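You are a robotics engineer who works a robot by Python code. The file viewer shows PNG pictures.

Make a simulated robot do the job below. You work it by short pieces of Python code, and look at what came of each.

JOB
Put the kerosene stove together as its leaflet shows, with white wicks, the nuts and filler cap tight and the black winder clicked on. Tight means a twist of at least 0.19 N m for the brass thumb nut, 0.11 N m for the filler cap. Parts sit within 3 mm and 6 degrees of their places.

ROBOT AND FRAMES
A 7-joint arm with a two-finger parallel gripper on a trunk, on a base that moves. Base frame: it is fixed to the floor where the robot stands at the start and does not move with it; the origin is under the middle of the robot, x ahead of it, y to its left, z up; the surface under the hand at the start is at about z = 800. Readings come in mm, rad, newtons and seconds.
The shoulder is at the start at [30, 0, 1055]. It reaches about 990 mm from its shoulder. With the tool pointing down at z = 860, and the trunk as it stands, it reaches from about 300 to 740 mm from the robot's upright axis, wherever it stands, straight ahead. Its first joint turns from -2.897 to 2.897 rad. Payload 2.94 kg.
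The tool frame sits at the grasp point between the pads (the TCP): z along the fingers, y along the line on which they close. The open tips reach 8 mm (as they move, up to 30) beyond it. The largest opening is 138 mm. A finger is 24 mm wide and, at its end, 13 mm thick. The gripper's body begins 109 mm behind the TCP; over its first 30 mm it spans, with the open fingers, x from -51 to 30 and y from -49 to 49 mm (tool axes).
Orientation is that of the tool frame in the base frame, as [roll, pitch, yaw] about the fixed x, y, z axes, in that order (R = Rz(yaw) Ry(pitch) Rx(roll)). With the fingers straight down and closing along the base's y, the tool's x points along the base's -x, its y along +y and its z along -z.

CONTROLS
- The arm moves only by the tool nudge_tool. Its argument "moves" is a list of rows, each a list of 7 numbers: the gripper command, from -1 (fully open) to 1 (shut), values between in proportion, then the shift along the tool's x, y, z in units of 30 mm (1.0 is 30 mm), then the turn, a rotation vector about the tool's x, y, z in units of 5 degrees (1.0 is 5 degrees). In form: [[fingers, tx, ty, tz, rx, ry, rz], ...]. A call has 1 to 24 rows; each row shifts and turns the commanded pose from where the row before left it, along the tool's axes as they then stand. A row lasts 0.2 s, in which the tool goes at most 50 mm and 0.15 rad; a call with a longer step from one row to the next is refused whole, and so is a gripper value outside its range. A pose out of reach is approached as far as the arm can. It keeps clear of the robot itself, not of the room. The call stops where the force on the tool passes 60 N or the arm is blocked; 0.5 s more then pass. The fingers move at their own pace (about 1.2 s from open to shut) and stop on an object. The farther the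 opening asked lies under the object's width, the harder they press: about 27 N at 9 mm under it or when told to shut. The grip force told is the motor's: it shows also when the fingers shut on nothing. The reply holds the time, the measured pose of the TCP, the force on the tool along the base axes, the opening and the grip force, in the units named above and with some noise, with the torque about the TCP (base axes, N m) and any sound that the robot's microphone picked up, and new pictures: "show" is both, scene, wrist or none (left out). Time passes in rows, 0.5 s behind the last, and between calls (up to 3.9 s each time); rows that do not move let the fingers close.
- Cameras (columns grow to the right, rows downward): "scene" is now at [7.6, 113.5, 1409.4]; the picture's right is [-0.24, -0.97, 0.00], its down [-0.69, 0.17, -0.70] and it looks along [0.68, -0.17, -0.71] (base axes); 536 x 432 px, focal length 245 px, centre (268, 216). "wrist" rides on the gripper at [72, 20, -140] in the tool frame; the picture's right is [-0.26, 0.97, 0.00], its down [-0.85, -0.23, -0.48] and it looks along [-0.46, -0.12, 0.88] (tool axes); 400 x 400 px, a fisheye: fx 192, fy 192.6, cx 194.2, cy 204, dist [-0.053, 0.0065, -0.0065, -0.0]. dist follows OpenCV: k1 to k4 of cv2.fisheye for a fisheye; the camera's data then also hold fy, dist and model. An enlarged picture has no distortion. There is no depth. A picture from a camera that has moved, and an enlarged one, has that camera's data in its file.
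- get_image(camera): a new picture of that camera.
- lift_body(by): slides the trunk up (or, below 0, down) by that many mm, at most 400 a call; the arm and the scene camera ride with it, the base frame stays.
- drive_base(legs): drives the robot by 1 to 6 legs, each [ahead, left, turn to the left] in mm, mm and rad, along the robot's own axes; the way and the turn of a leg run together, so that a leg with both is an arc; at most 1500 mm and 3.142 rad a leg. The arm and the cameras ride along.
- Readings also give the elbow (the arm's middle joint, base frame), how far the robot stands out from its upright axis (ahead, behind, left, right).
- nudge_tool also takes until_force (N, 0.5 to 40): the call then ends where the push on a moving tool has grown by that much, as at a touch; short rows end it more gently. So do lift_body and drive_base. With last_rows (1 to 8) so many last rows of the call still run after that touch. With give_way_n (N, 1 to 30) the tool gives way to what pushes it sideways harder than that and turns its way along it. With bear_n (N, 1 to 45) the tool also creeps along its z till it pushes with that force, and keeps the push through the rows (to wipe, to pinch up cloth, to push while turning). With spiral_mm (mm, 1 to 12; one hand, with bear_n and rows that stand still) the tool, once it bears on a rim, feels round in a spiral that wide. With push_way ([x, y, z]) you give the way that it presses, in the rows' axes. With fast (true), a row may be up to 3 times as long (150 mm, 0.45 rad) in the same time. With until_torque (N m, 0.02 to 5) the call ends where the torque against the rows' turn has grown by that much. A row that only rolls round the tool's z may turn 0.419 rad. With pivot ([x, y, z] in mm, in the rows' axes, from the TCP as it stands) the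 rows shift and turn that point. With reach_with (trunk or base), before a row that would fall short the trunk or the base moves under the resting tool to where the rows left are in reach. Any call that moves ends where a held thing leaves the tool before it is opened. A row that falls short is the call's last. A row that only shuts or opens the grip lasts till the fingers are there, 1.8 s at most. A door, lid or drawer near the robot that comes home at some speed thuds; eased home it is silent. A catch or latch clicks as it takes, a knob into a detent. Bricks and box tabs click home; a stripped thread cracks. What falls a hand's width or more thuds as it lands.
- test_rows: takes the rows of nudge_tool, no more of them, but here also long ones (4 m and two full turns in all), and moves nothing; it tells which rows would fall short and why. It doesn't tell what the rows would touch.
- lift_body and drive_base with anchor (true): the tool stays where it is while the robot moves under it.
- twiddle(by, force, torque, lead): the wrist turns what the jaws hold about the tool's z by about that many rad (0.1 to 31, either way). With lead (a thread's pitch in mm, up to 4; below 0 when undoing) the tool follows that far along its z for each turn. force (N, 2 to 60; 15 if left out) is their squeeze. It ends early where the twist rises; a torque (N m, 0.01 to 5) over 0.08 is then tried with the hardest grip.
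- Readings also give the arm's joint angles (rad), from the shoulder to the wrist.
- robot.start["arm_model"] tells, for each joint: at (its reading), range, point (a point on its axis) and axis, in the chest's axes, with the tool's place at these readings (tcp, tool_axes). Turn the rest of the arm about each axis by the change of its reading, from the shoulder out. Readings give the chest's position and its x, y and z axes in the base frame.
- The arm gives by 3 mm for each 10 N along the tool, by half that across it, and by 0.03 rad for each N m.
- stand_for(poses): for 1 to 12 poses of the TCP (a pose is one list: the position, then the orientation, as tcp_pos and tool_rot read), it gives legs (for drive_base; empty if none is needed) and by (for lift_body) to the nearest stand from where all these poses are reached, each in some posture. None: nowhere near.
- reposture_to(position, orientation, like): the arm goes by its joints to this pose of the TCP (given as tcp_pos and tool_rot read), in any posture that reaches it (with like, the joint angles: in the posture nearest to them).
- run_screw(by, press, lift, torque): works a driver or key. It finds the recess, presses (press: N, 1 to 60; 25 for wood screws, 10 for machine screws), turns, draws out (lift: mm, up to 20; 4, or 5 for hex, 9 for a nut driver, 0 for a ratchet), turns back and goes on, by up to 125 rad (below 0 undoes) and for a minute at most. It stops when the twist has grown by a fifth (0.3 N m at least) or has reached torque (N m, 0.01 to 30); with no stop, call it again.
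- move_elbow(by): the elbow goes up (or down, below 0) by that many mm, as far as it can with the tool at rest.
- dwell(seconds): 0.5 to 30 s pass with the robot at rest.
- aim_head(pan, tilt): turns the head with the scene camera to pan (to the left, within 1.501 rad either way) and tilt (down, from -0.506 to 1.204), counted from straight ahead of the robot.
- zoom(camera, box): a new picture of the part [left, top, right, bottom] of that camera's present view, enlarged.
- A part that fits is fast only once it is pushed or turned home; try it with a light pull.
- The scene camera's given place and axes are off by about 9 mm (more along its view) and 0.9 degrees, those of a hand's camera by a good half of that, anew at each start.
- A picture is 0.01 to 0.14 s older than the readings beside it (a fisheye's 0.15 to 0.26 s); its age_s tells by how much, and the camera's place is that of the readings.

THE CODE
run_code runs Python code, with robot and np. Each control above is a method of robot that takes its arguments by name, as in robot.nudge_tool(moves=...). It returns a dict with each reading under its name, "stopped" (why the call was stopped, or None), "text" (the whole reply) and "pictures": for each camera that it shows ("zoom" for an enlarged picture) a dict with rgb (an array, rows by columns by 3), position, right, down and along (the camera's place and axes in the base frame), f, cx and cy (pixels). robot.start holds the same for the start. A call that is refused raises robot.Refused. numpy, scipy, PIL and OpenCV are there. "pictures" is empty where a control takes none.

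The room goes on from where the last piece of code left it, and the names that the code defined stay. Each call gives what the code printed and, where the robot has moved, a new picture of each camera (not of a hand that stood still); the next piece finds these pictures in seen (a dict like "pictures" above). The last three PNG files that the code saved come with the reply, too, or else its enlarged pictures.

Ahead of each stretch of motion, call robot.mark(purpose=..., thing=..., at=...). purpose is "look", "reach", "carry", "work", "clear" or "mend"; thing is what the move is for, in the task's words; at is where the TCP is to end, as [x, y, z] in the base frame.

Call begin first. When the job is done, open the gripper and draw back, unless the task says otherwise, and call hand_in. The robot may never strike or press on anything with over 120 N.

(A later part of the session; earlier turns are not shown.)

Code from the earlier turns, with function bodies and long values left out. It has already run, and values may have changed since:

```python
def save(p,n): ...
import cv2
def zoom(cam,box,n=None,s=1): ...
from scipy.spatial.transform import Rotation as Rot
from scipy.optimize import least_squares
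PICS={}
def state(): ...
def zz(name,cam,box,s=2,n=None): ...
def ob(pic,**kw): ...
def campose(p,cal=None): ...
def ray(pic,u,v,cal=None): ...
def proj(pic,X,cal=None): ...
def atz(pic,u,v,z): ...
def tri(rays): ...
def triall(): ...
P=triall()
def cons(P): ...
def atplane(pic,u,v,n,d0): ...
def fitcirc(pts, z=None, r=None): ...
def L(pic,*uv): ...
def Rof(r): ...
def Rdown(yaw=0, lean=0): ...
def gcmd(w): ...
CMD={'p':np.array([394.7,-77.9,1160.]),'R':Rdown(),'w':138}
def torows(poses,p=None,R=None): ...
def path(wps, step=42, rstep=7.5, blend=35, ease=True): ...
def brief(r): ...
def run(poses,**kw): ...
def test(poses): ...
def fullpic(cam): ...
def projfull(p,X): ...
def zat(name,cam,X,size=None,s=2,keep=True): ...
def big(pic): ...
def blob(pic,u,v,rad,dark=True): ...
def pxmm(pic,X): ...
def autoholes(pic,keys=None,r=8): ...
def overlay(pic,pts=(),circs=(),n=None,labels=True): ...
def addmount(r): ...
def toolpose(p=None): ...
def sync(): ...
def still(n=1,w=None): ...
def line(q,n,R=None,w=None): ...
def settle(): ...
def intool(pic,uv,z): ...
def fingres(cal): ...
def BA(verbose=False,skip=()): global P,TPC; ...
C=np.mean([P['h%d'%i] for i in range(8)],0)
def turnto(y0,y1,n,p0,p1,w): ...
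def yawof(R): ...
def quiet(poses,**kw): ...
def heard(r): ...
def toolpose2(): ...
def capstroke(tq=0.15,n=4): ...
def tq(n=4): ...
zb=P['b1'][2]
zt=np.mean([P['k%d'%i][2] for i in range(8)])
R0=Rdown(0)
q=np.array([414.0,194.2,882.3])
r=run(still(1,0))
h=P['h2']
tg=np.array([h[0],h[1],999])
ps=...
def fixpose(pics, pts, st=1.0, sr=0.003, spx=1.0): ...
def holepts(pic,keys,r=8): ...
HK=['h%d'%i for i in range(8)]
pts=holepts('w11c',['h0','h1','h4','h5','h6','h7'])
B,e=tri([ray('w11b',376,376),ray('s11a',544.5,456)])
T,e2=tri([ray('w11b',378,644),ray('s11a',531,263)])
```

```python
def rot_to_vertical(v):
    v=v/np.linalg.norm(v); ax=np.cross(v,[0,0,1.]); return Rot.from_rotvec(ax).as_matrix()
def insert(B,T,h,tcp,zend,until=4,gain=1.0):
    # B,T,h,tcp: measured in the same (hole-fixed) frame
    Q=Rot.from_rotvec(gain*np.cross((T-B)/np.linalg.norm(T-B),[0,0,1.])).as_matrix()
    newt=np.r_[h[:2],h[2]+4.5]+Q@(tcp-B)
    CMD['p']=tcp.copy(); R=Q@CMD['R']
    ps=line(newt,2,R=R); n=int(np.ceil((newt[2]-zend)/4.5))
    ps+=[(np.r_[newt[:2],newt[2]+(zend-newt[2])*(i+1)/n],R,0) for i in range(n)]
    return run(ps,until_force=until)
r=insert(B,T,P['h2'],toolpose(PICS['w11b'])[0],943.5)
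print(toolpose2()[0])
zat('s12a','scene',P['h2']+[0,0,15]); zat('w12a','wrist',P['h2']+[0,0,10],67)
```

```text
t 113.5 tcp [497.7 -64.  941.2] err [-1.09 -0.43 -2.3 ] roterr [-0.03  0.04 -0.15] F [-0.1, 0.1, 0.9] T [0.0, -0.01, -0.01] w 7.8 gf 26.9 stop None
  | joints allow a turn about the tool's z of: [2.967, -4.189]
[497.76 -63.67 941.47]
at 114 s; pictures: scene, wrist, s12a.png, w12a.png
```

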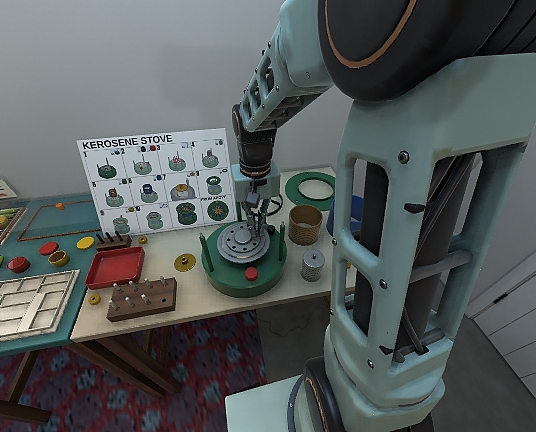

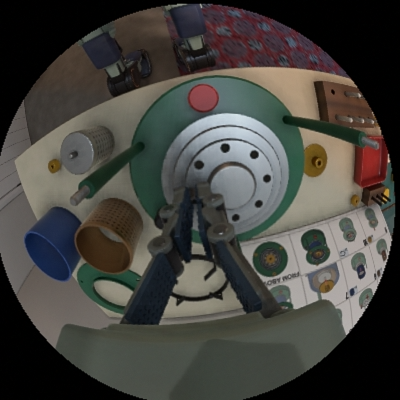

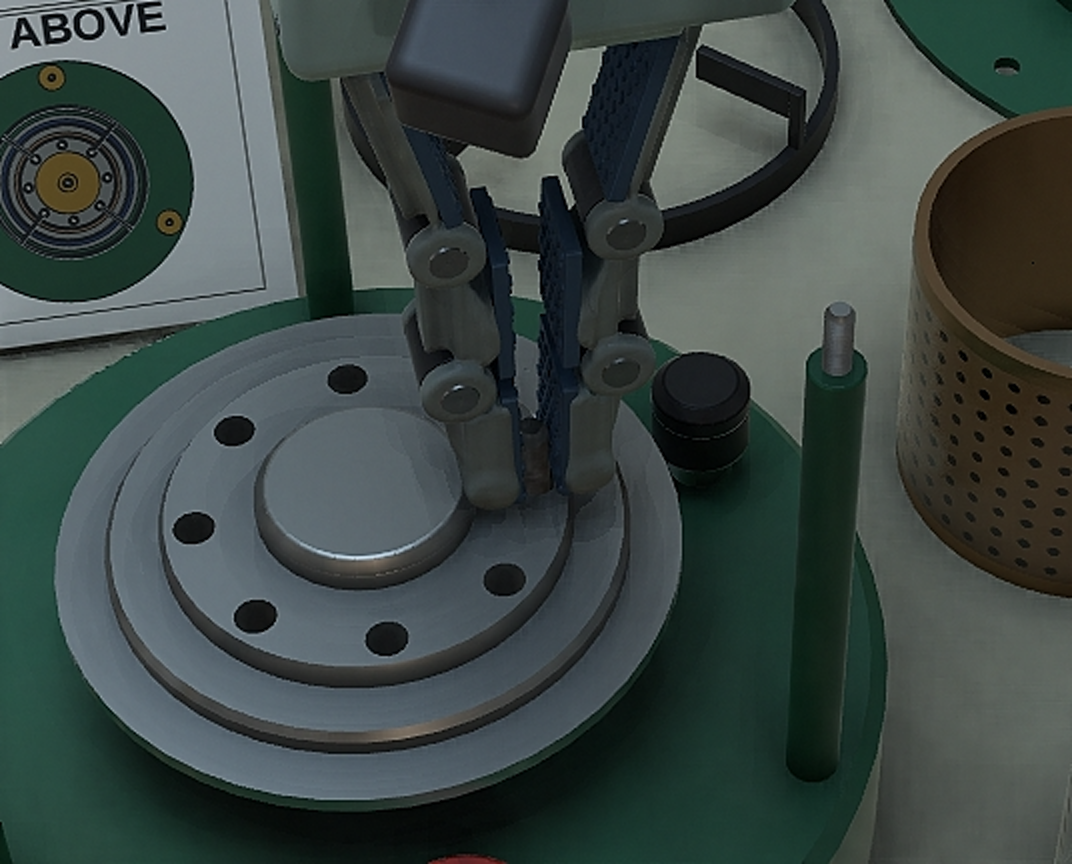

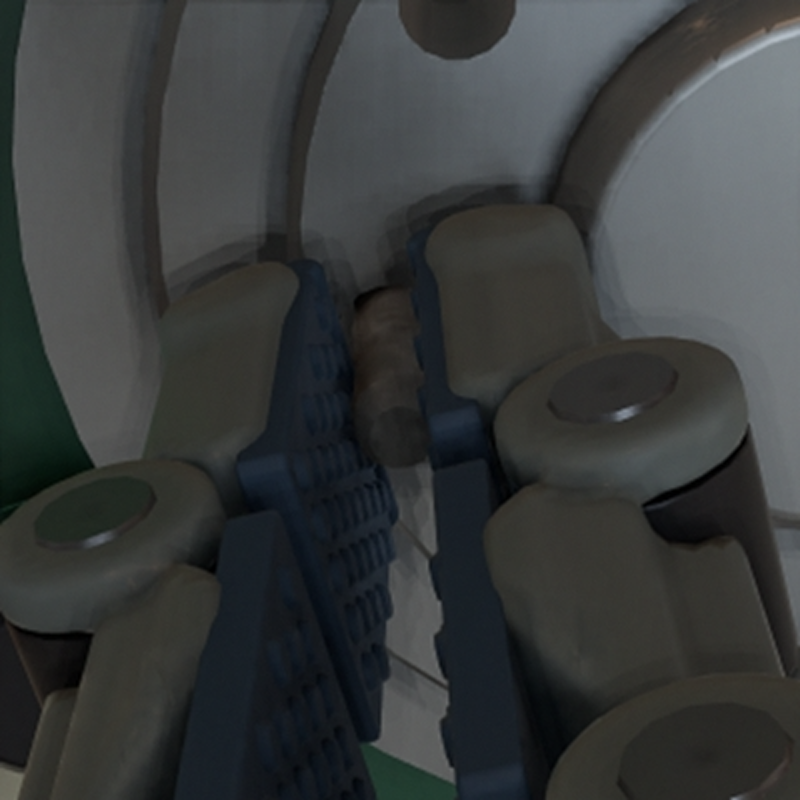

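```python
def resync():
    tp,tR=toolpose2(); CMD['p']=tp; return tp
tp=resync()
robot.mark(purpose='clear',thing='white wick',at=list(tp+[0,0,40]))
r=run([(tp+[0,0,1.5],CMD['R'],0),(tp+[0,0,1.5],CMD['R'],13)])
run(path([(tp+[0,0,42],R0,16)],step=25)); settle()
zat('s12b','scene',P['h2']+[0,0,15]); fixpose(['s12b'],holepts('s12b',['h0','h1','h4','h5','h6','h7']),st=.6,sr=.001)
overlay('s12b',{z:np.r_[P['h2'][:2],z] for z in (906.4,916,926)})
zat('w12b','wrist',P['h2']+[0,0,10],67)
zat('s12c','scene',[760,100,960],50)
```

```text
t 114.4 tcp [498.3 -62.7 944.3] err [0.54 0.97 1.33] roterr [-0.03  0.04 -0.15] F [-0.4, 0.3, 0.9] T [0.04, -0.01, 0.02] w 13.0 gf 0.1 stop None
  | joints allow a turn about the tool's z of: [2.967, -4.189]
t 115.8 tcp [497.9 -63.6 983.8] err [0.14 0.07 0.33] roterr [-0.32 -0.23 -0.03] F [0.0, 0.4, -0.1] T [0.01, -0.02, 0.0] w 15.6 gf 0.0 stop None
  | joints allow a turn about the tool's z of: [2.967, -3.142]
at [498.12 -62.24 984.02] rot [-0.38 -0.28 -0.17] F [0.2, 0.2, -0.4] T [0.0, 0.02, 0.0] w 15.6
fix s12b [ 0.2  -0.34  0.03] [-0.04 -0.01  0.02] res 1.1 6
at 116 s; pictures: scene, wrist, s12b.png, w12b.png, s12c.png
```

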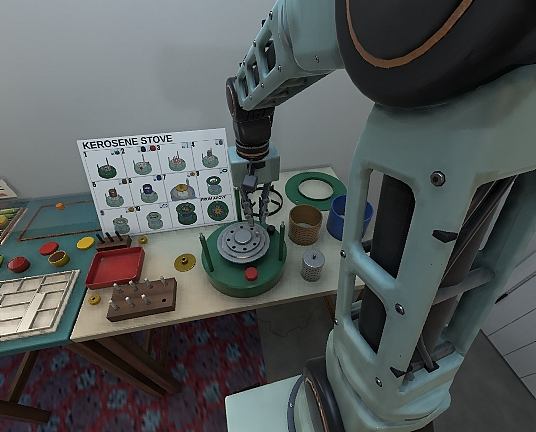

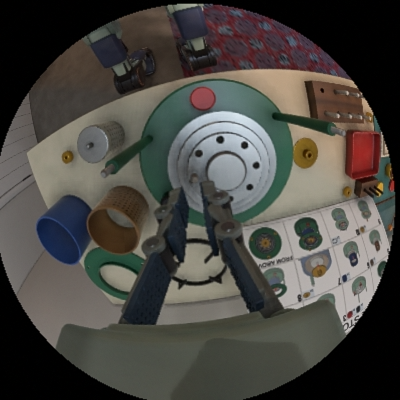

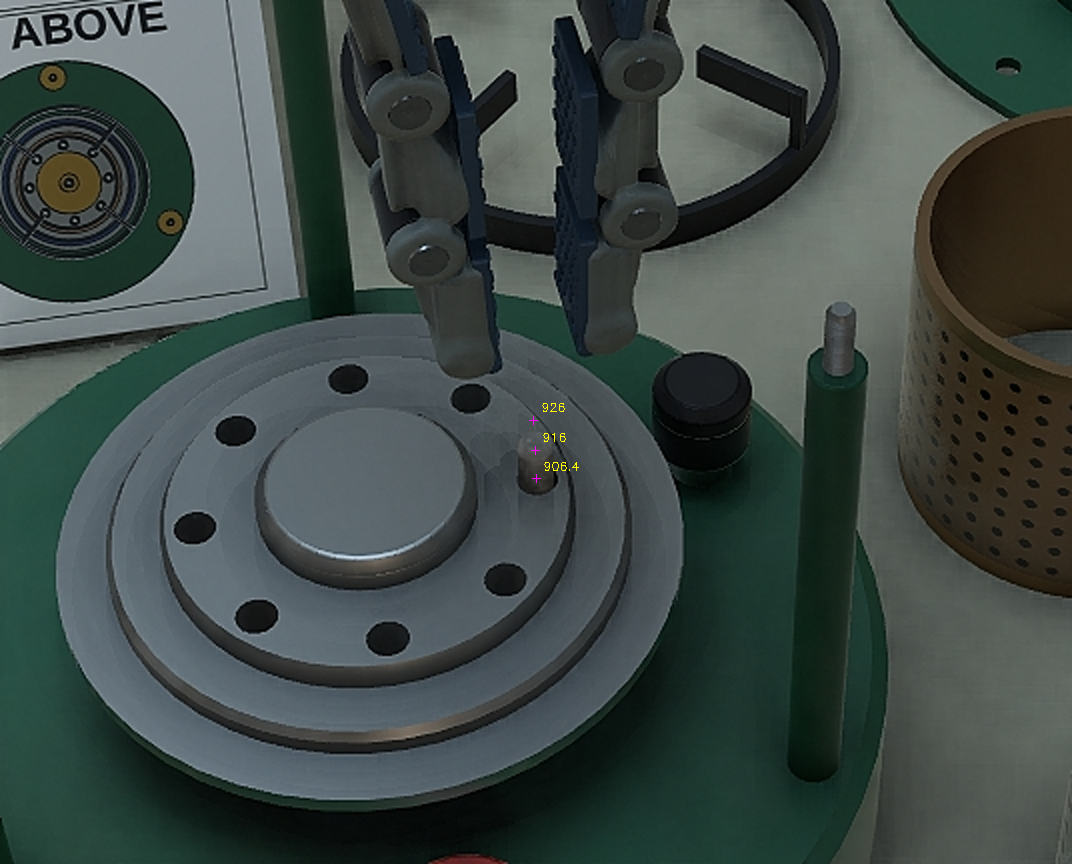

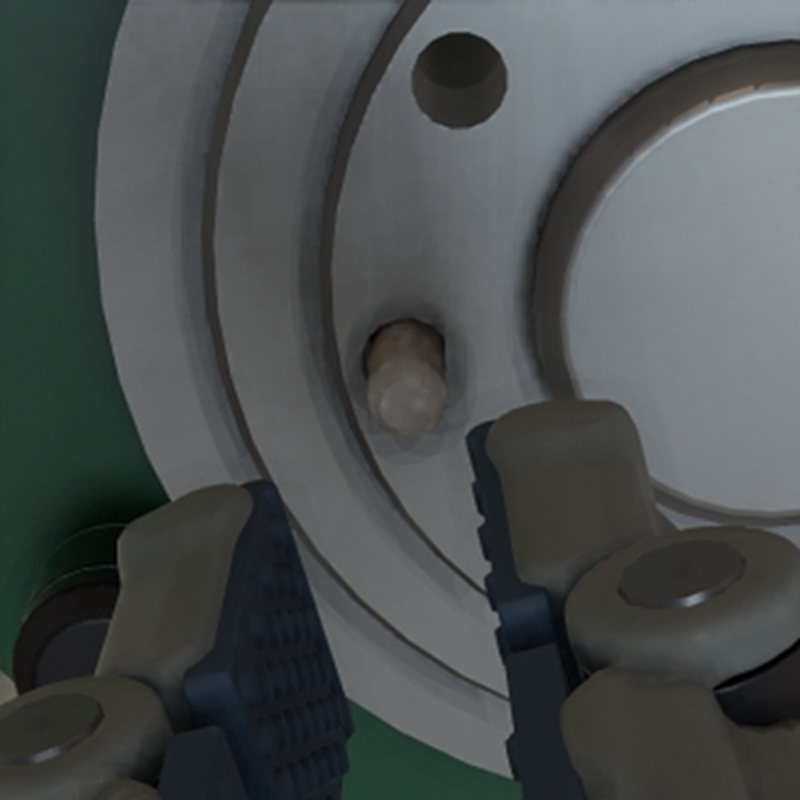

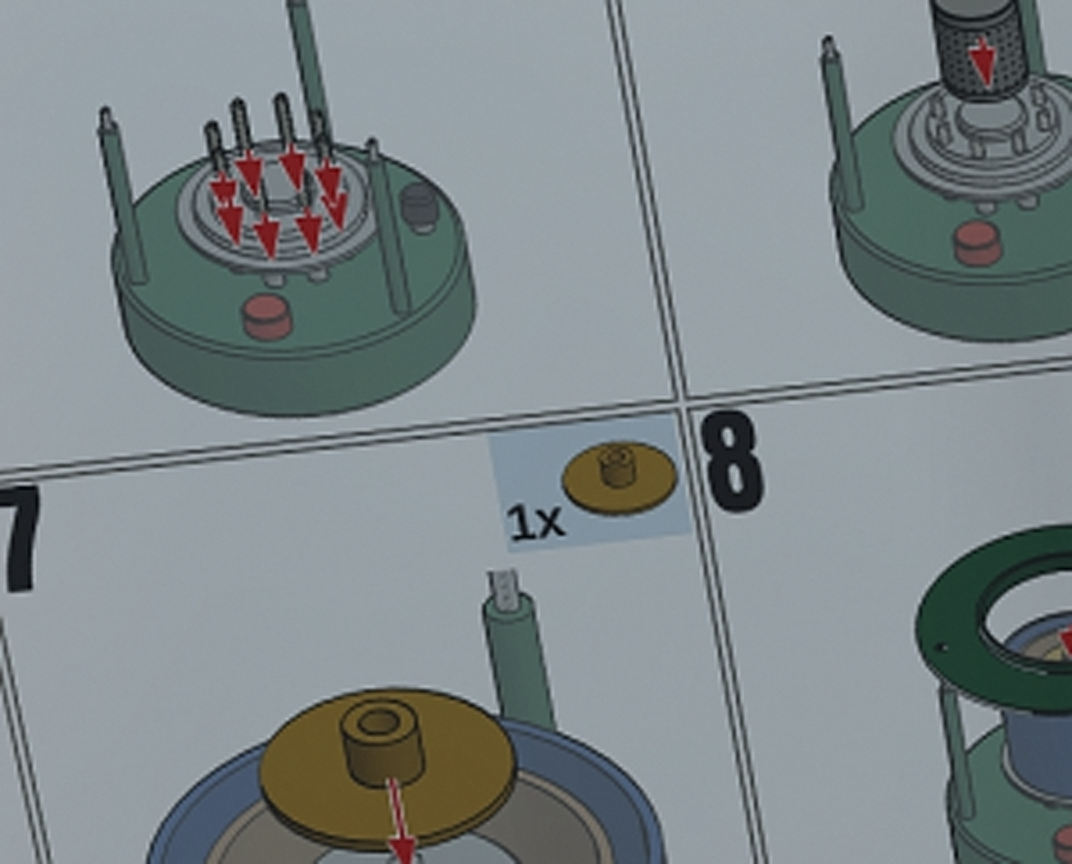

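```python
WK={k:P[k].copy() for k in ['k%d'%i for i in range(8)]}
for k in WK: WK[k][1]+=0.5
EMPTY=['h0','h1','h3','h4','h5','h6','h7']
def fetch(k,hk,lift_first=True):
    tp=resync(); w=WK[k]; h=P[hk]
    q=np.array([w[0],w[1],882.3])
    robot.mark(purpose='reach',thing='white wick',at=list(q))
    wp=[(np.r_[tp[:2],985],R0,16)] if tp[2]<975 else []
    wp+=[([max(h[0],508) if False else 512,20,992],R0,17),([510,125,985],R0,17),(q+[0,0,50],R0,17),(q+[0,0,22],R0,17)]
    ps=path(wp,blend=35); ps+=[(q+[0,0,9],R0,17),(q,R0,17)]
    r=quiet(ps); t1=toolpose2()[0]; print('grasp err',t1-q,r['ft_force'],r['stopped'])
    if r['stopped'] or np.abs(t1-q).max()>2.5: return False
    r=quiet(still(1,0)); print('w',r['grip_width'],r['ft_force'])
    if not 6<r['grip_width']<9: return False
    robot.mark(purpose='carry',thing='white wick',at=[h[0],h[1],944])
    tg=np.array([h[0],h[1]+1,999.5])
    mid=[max(h[0],497),35,1016]
    ps=path([(q+[0,0,85],R0,None),([505,130,1013],R0,None),(mid,R0,None),(tg+[0,0,13],R0,None),(tg,R0,None)],blend=35)
    r=quiet(ps); print(r['stopped'],heard(r)); settle()
    return True
def measure(hk):
    global B,T,TC
    h=P[hk]
    zat('wB','wrist',h+[0,0,25],67); zat('wC','wrist',C,90); zat('sB','scene',h+[0,0,25])
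    pts=holepts('wC',[k for k in EMPTY if k!=hk])+holepts('wB',[k for k in EMPTY if k!=hk])
    return pts
def findB(pic,X):
    im=cv2.GaussianBlur(big(pic).astype(np.float32),(0,0),1.5); u,v=proj(pic,X); u,v=int(u),int(v)
    w=im[v-80:v+70,u-80:u+80]; m=((w[...,0]-w[...,2])/(w.sum(2)+1)>0.045).astype(np.uint8)
    m=cv2.morphologyEx(m,cv2.MORPH_OPEN,np.ones((7,7),np.uint8))
    n,lab,st,ce=cv2.connectedComponentsWithStats(m); i=lab[100,80] or 1+np.argmax(st[1:,4]); mm=lab==i
    top=np.where(mm.sum(1)>12)[0][0]-1; rows=range(top+32,top+50)
    cx=np.mean([np.where(mm[y])[0][[0,-1]].mean() for y in rows]); wd=np.mean([mm[y].sum() for y in rows])
    return (cx+u-80,top+v-80+36),wd
print(findB('w11b',B))
tB=toolpose(PICS['w11b']); BT=tB[1].T@(B-tB[0]); print(BT)
if fetch('k7','h3'):
    pts=measure('h3'); fixpose(['wB','wC'],pts)
    tp,tR=toolpose(PICS['wB']); uv,wd=findB('wB',tp+tR@BT); print(uv,wd)
    Bt=intool('wB',uv,BT[2]); B=tp+tR@Bt; print(Bt,B,P['h3'])
    fixpose(['sB'],holepts('sB',[k for k in EMPTY if k!='h3']),st=.6,sr=.001)
    overlay('wC',P);overlay('wB',dict(B=B,**P)); overlay('sB',dict(B=B,**P))
```

```text
((np.float64(373.5), np.int64(371)), np.float64(72.66666666666667))
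[ 0.07 -0.8  77.59]
grasp err [ 1.72  1.33 -0.23] [0.5, -0.2, 0.4] None
w 8.1 [0.0, -0.4, -0.4]
None []
at [526.06 -52.08 999.94] rot [-0.04 -0.31 -0.16] F [1.2, 0.1, -0.3] T [0.0, -0.02, -0.03] w 8.1
fix wB [ 0.78 -0.62 -0.49] [-0.11 -0.08  0.32] res 1.0 7
(np.float64(393.8333333333333), np.int64(372)) 71.88888888888889
[ 2.13 -1.85 77.59] [525.53 -54.6  921.98] [525.35 -53.6  906.42]
fix sB [ 0.19 -0.34  0.03] [-0.04 -0.01  0.02] res 1.2 6
at 123 s; pictures: scene, wrist, wC.png, wB.png, sB.png
```

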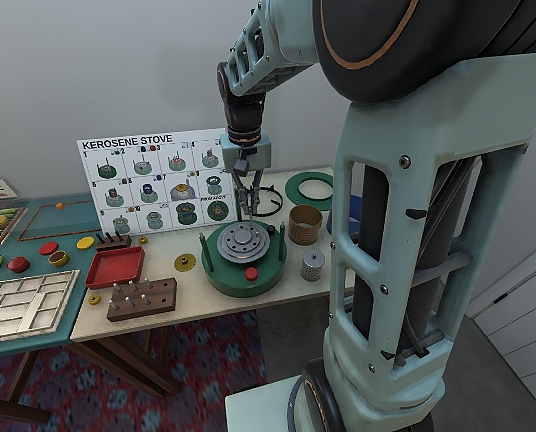

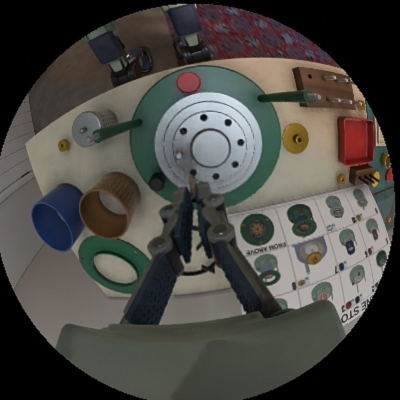

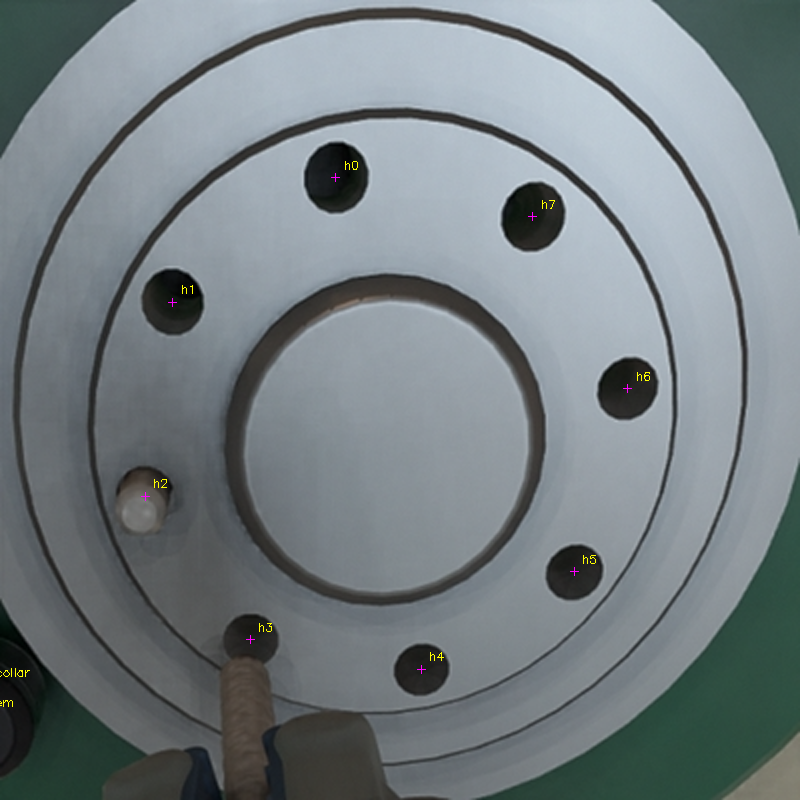

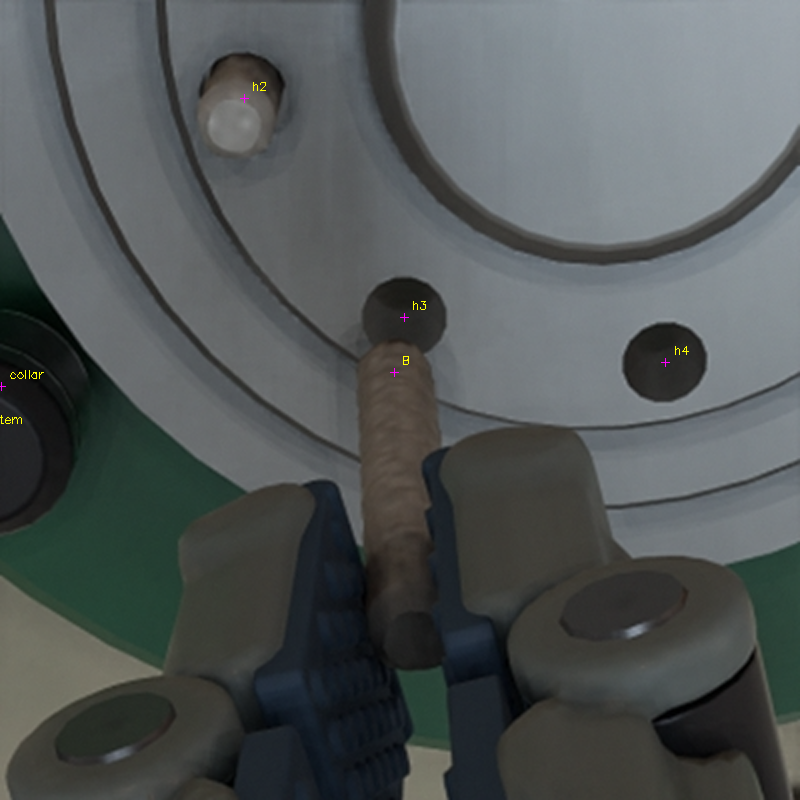

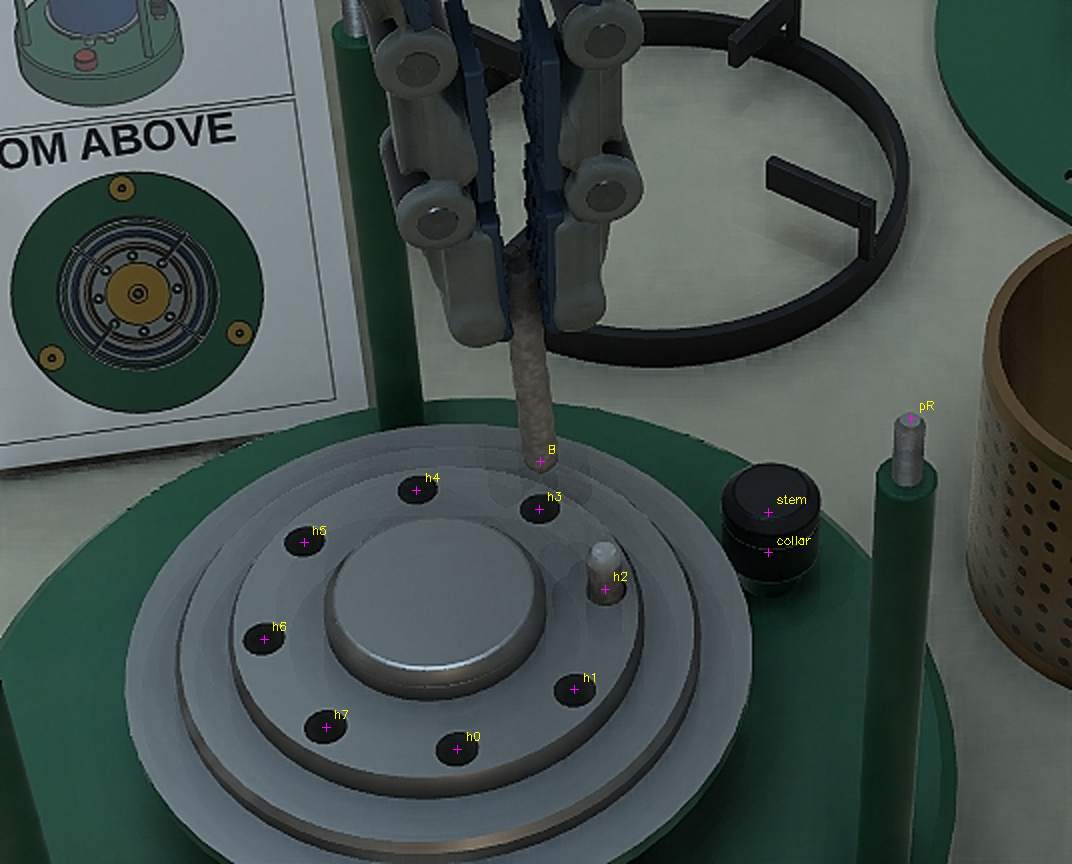

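```python
def resync(): return CMD['p'].copy()
for k in WK: WK[k][1]-=0.4
def findT(pic,X):
    return proj(pic,X)
def prep(hk):
    global B,T,TC
    pts=measure(hk); fixpose(['wB','wC'],pts)
    tp,tR=toolpose(PICS['wB']); uv,wd=findB('wB',tp+tR@BT); uv=(uv[0]+2.5,uv[1]+4)
    Bt=intool('wB',uv,BT[2]); B=tp+tR@Bt; T=tp+tR@np.array([Bt[0]*0.6,0.2,17.1]); TC=tp
    print('wd',wd,'Bt',Bt,'B-h',B-P[hk],'tcp-cmd',tp-CMD['p'])
    fixpose(['sB'],holepts('sB',[k for k in EMPTY if k!=hk]),st=.6,sr=.001)
    overlay('wB',dict(B=B,T=T,**P)); overlay('sB',dict(B=B,T=T,**{k:P[k] for k in EMPTY}))
def put(hk,zend=944.5):
    r=insert(B,T,P[hk],TC,zend)
    if r['stopped']: return False
    robot.mark(purpose='clear',thing='white wick',at=list(CMD['p']+[0,0,40]))
    r=quiet(still(1,13)); EMPTY.remove(hk); return True
tp,tR=toolpose(PICS['wB']); B=tp+tR@intool('wB',(396.3,376),BT[2]); T=tp+tR@intool('wB',(413,638),17.1); TC=tp; print(B,T,tR.T@(T-tp))
if put('h3') and fetch('k2','h1'): prep('h1')
```

```text
[526.01 -54.47 921.99] [525.32 -52.28 982.47] [ 1.92  0.32 17.1 ]
t 125.6 tcp [526.3 -55.3 946.4] err [-1.05 -0.81  1.9 ] roterr [-0.09 -0.14 -0.1 ] F [2.9, 1.7, 0.2] T [0.08, -0.06, -0.02] w 8.1 gf 27.0 stop None
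  | joints allow a turn about the tool's z of: [3.142, -4.014]
grasp err [-0.97 -0.34 -1.71] [-0.5, -0.2, 0.2] None
w 8.1 [-0.1, 1.2, -0.5]
None []
at [ 468.69  -49.62 1000.4 ] rot [-0.03 -0.04 -0.08] F [-0.1, 0.0, 0.4] T [-0.01, 0.0, 0.0] w 8.1
fix wB [ 0.64 -1.65  0.5 ] [-0.16 -0.08  0.19] res 0.9 5
wd 33.44444444444444 Bt [ 1.32  0.69 77.59] B-h [-3.36  0.05 17.06] tcp-cmd [-2.19 -1.4   1.55]
fix sB [ 0.17 -0.34  0.03] [-0.03 -0.01  0.01] res 1.1 5
at 133 s; pictures: scene, wrist, wC.png, wB.png, sB.png
```

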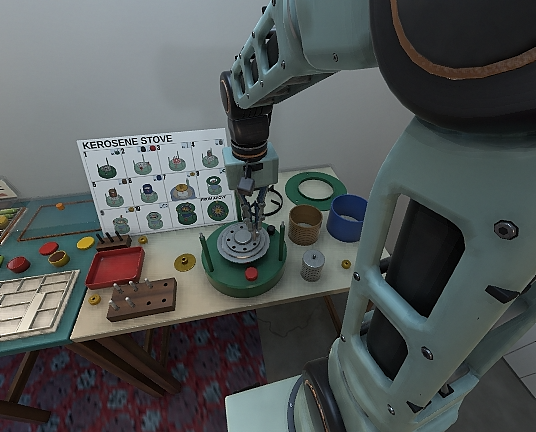

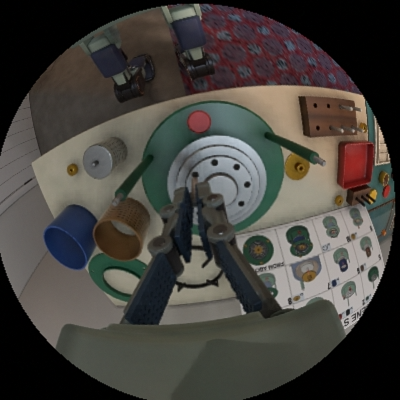

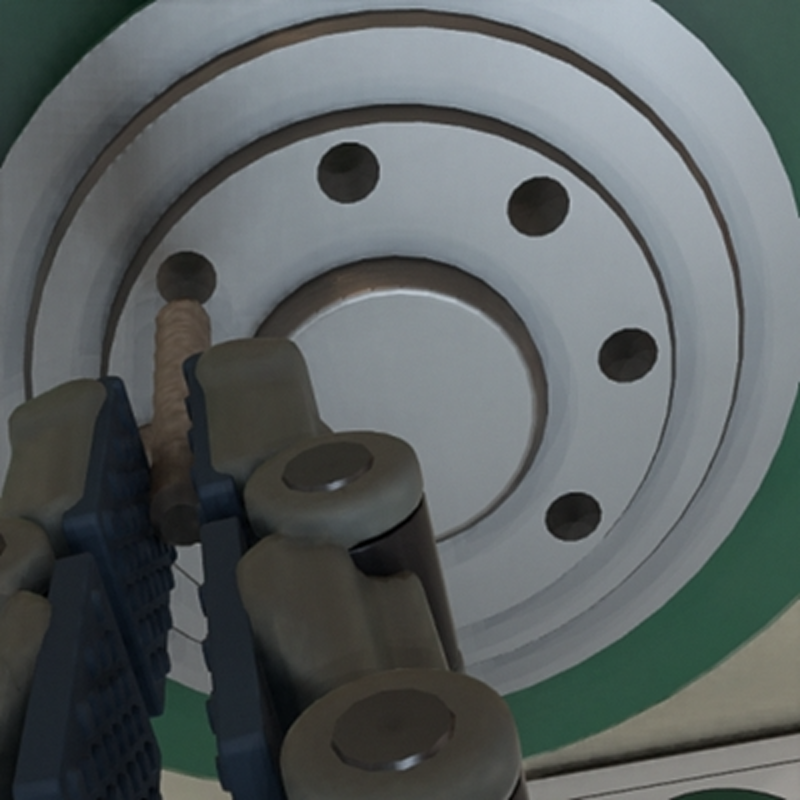

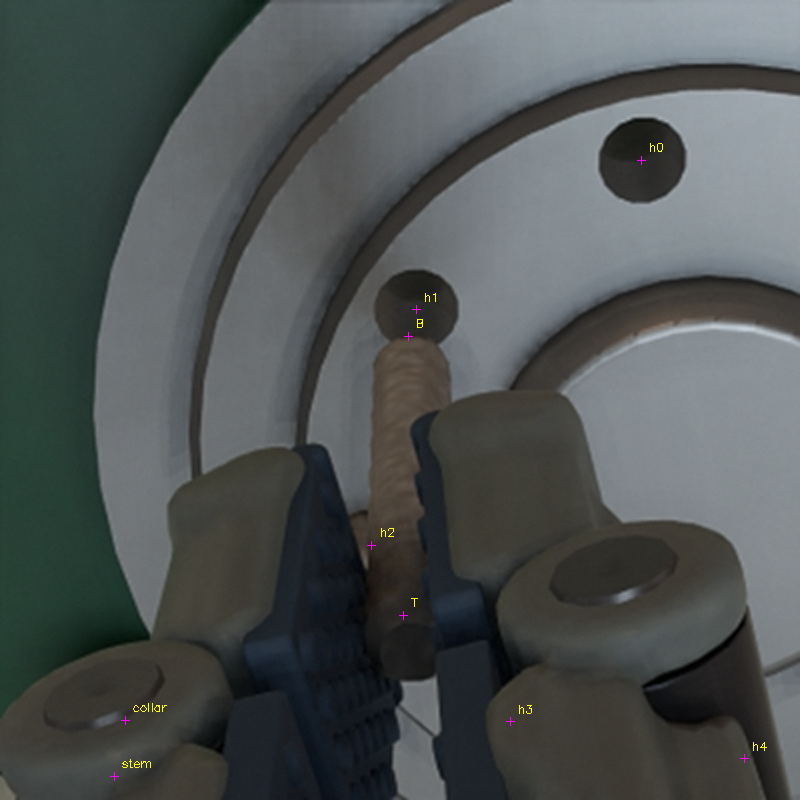

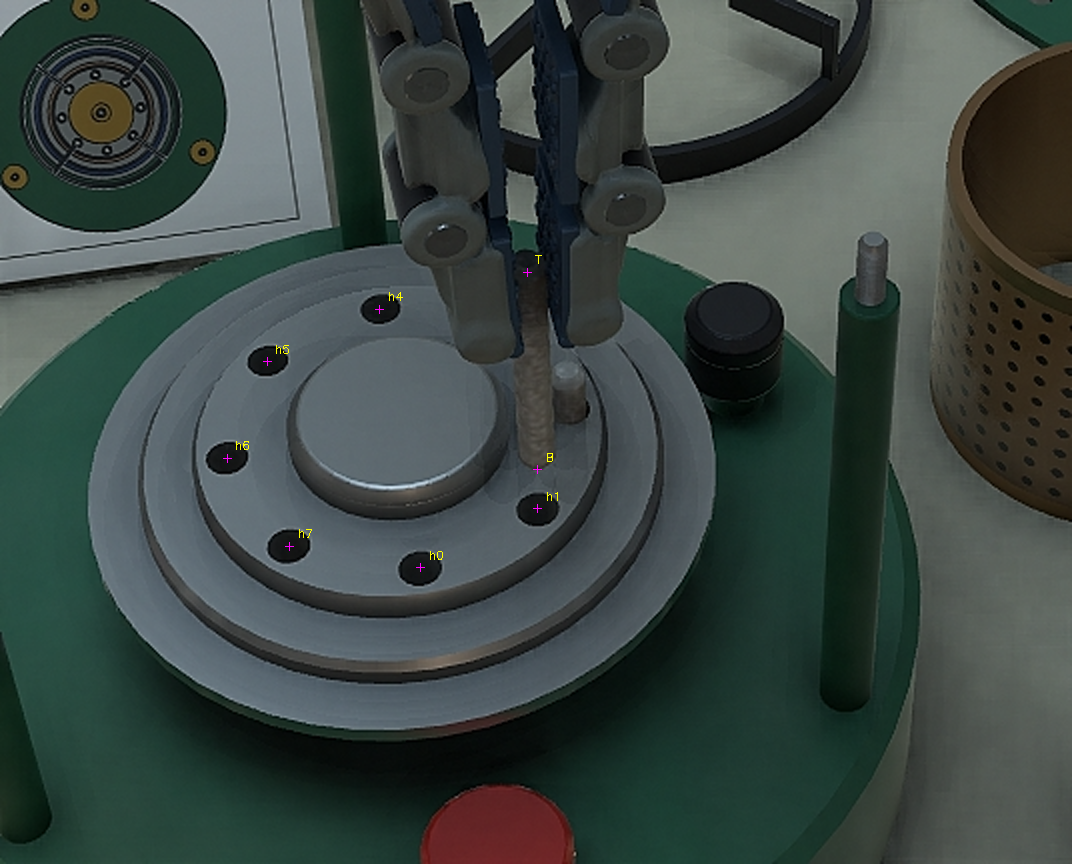

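```python
def prep(hk):
    global TC
    pts=measure(hk); fixpose(['wB','wC'],pts)
    TC=toolpose(PICS['wB'])[0]; print('tcp-cmd',TC-CMD['p'])
    fixpose(['sB'],holepts('sB',[k for k in EMPTY if k!=hk]),st=.6,sr=.001)
    overlay('wB',{k:P[k] for k in EMPTY}); overlay('sB',{k:P[k] for k in EMPTY})
def ends(hk,bw,bs,tw,ts):
    global B,T
    B,e=tri([ray('wB',*bw),ray('sB',*bs)]);T,e2=tri([ray('wB',*tw),ray('sB',*ts)])
    print('B-h',B-P[hk],np.round(e[0],2),'T-B',T-B,np.round(e2[0],2),'T-tcp',T-TC)
    return max(e[0],e2[0])<0.7 and 58<np.linalg.norm(T-B)<63 and np.abs((T-B)[:2]).max()<3.5
if ends('h1',(412,374),(535,452),(406,650),(529,264)) and put('h1') and fetch('k6','h4'): prep('h4')
```

```text
B-h [ 0.17 -0.34 18.63] 0.11 T-B [ 1.32 -0.97 56.33] 0.09 T-tcp [  3.68  -0.91 -19.7 ]
at 133 s; pictures: none, as the robot has not moved
```

```python
def ends(hk,bw,bs,tw):
    global B,T
    B,e=tri([ray('wB',*bw),ray('sB',*bs)]); z=(B[2]+TC[2]-77.3)/2; B=atz('wB',*bw,z); T=atz('wB',*tw,z+60.4)
    print('B-h',B-P[hk],np.round(e[0],2),'T-B',T-B,'T-tcp',T-TC)
    return e[0]<0.7 and np.abs((T-B)[:2]).max()<3.5
if ends('h1',(412,374),(535,452),(406,650)) and put('h1') and fetch('k6','h4'): prep('h4')
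```

```text
B-h [ 0.4  -0.52 18.  ] 0.11 T-B [-0.73 -0.21 60.4 ] T-tcp [  1.87  -0.33 -16.26]
t 136.3 tcp [470.7 -50.1 944.8] err [0.59 0.55 0.3 ] roterr [-0.13 -0.   -0.09] F [-2.3, 0.7, 1.6] T [-0.01, 0.06, -0.01] w 8.1 gf 26.8 stop None
  | joints allow a turn about the tool's z of: [2.793, -3.316]
grasp err [ 0.19 -0.86 -1.25] [0.4, 0.3, 0.7] None
w 7.9 [0.4, 0.2, 1.1]
None []
at [536.82 -25.76 996.7 ] rot [ 0.01  0.19 -0.16] F [0.2, -0.3, 0.3] T [0.04, 0.0, 0.0] w 7.9
fix wB [ 2.01 -0.28  0.58] [-0.03 -0.19  0.22] res 0.8 5
tcp-cmd [ 1.55  0.4  -1.97]
fix sB [ 0.13 -0.32  0.09] [-0.03 -0.01 -0.  ] res 1.0 4
at 144 s; pictures: scene, wrist, wC.png, wB.png, sB.png
```

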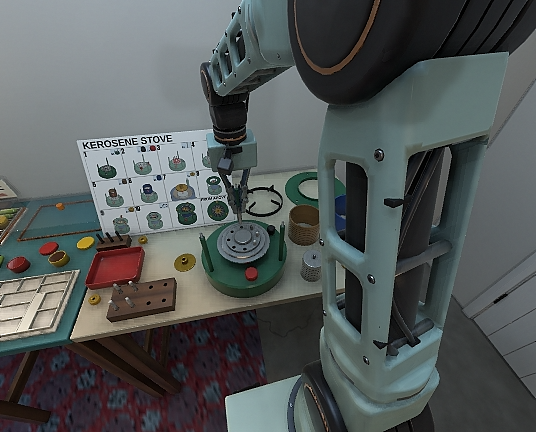

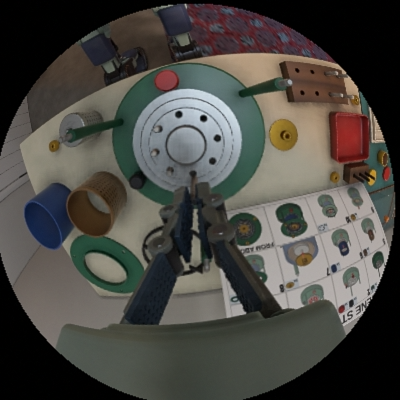

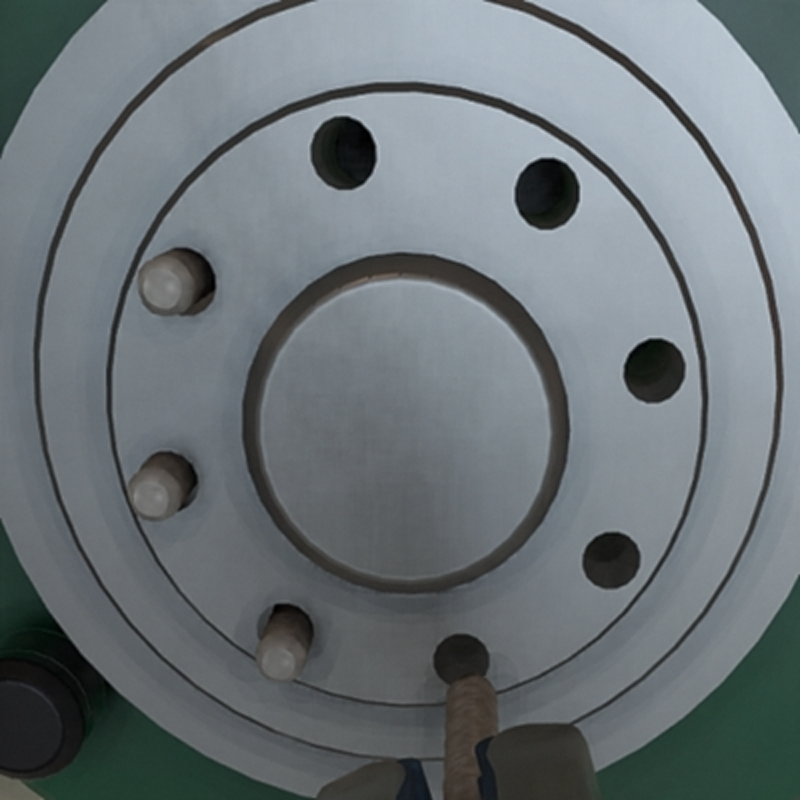

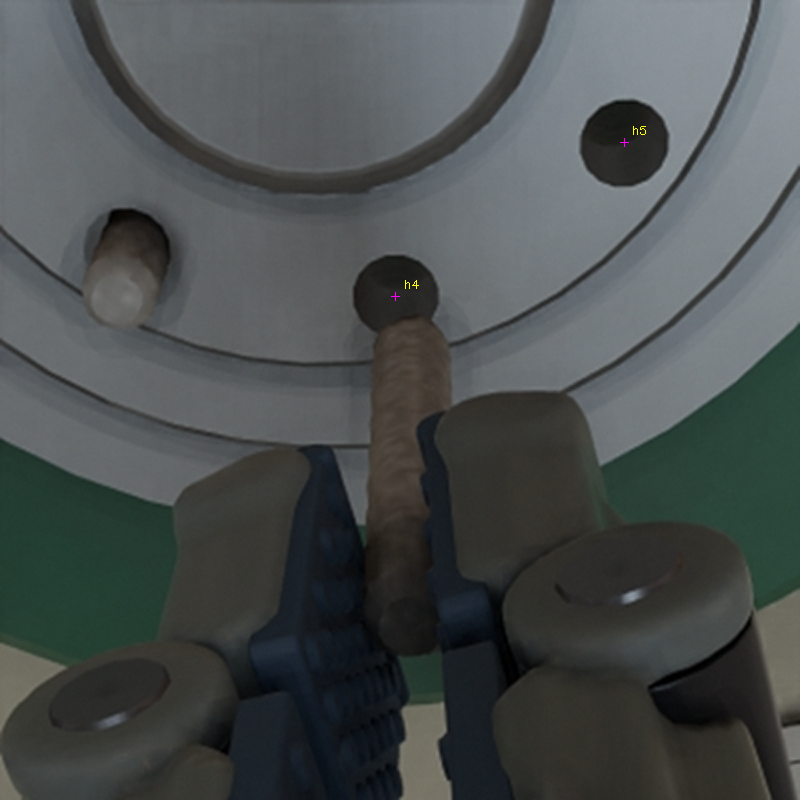

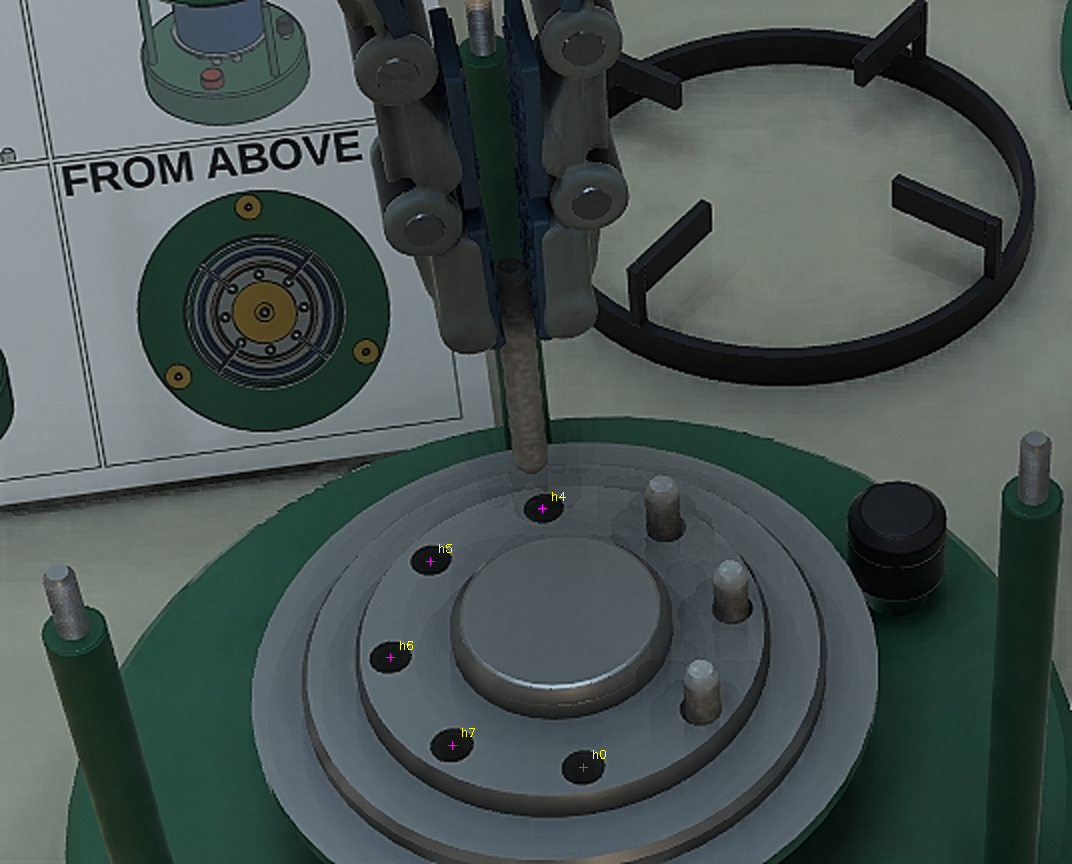

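```python
if ends('h4',(412,354),(530,459),(408,625)) and put('h4') and fetch('k1','h0'): prep('h0')
```

```text
B-h [ 1.44  1.5  14.75] 0.1 T-B [-0.59 -0.07 60.4 ] T-tcp [ -0.69   0.03 -15.98]
t 146.6 tcp [538.1 -26.3 946.3] err [-0.56  0.96  1.8 ] roterr [ 0.04 -0.5  -0.09] F [-0.3, 0.2, 0.6] T [0.01, 0.01, 0.0] w 7.9 gf 27.0 stop None
  | joints allow a turn about the tool's z of: [2.967, -4.014]
grasp err [-0.54  1.11  0.62] [-0.7, 0.0, -1.1] None
w 8.1 [0.4, -0.5, -0.7]
None []
at [460.9  -20.52 999.24] rot [-0.01 -0.08 -0.22] F [0.5, -0.3, -0.7] T [0.0, -0.02, 0.0] w 8.1
fix wB [-0.18 -0.83  0.14] [-0.09  0.01  0.03] res 0.7 3
tcp-cmd [-1.2  1.1 -0.1]
fix sB [ 0.12 -0.29  0.05] [-0.02 -0.01 -0.01] res 0.8 3
at 155 s; pictures: scene, wrist, wC.png, wB.png, sB.png
```

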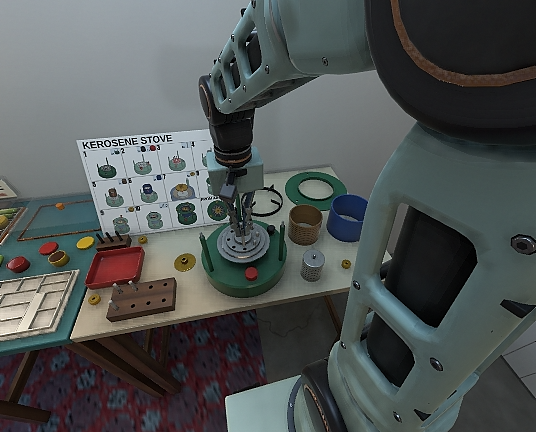

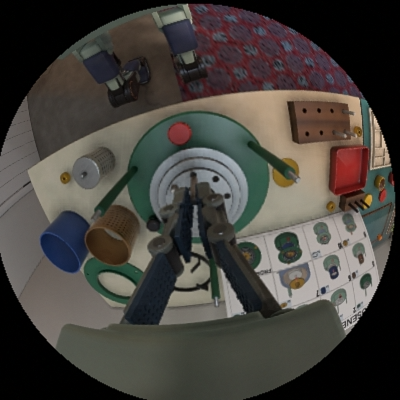

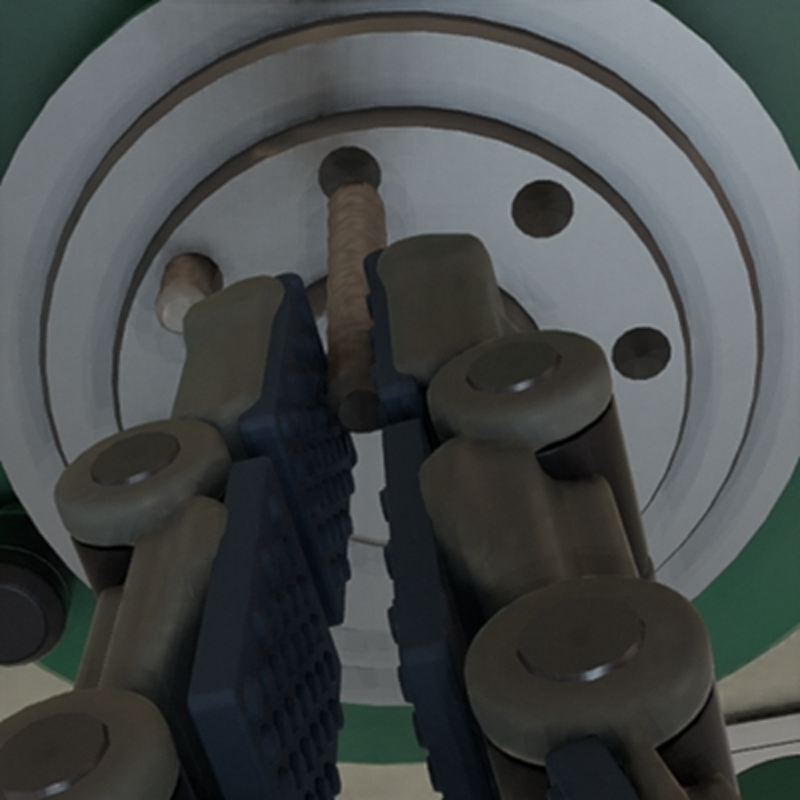

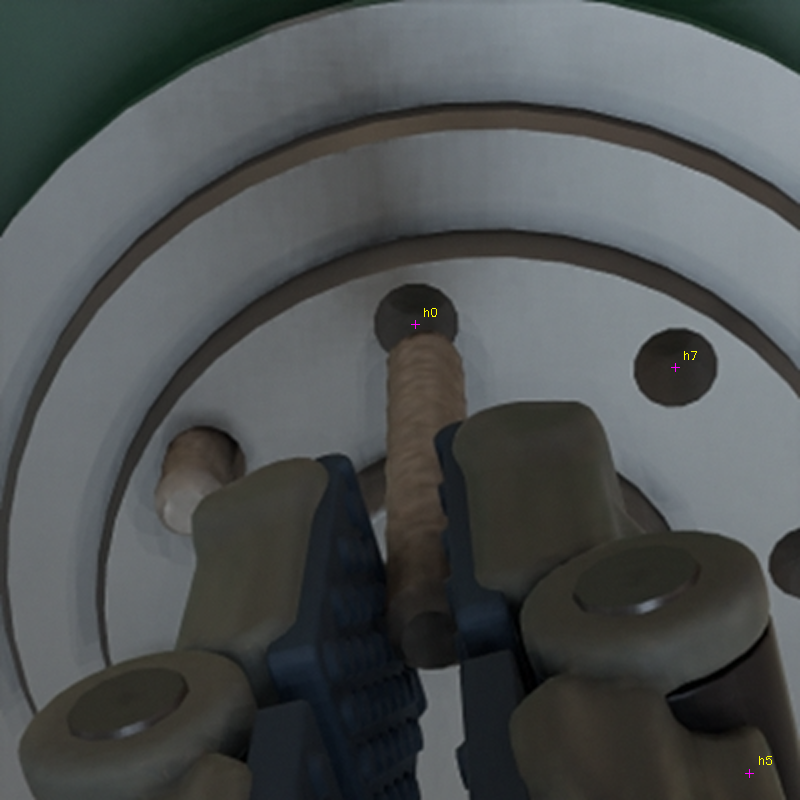

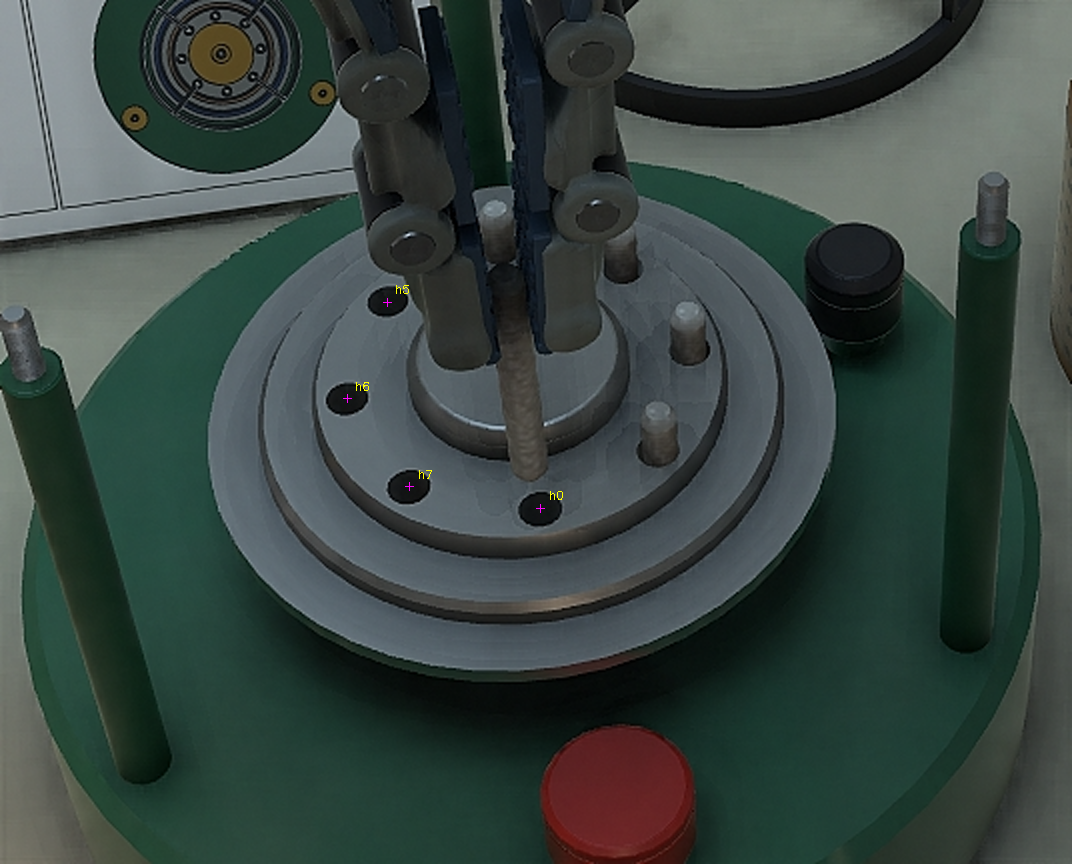

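```python
if ends('h0',(426,369),(529,466),(430,638)) and put('h0') and fetch('k5','h5'): prep('h5')
```

```text
B-h [-0.3   1.43 15.32] 0.05 T-B [-0.5   0.73 60.4 ] T-tcp [  0.4    0.06 -17.31]
t 157.6 tcp [462.3 -23.7 947.1] err [0.65 0.22 2.6 ] roterr [-0.03 -0.3  -0.15] F [0.1, 2.7, 0.6] T [0.11, -0.01, -0.03] w 8.1 gf 27.4 stop None
  | joints allow a turn about the tool's z of: [2.793, -3.316]
grasp err [ 1.81 -2.23  0.73] [0.1, 0.0, 0.1] None
w 8.1 [-0.2, -0.1, -0.2]
None []
at [527.03   0.42 999.93] rot [-0.25 -0.28 -0.19] F [-0.7, 0.2, -1.2] T [0.0, -0.02, 0.01] w 8.1
fix wB [ 0.88 -1.27  0.14] [-0.14 -0.1   0.03] res 0.3 2
tcp-cmd [ 0.31 -2.33  0.75]
fix sB [ 0.08 -0.3   0.08] [-0.02 -0.01 -0.02] res 0.3 2
at 165 s; pictures: scene, wrist, wC.png, wB.png, sB.png
```

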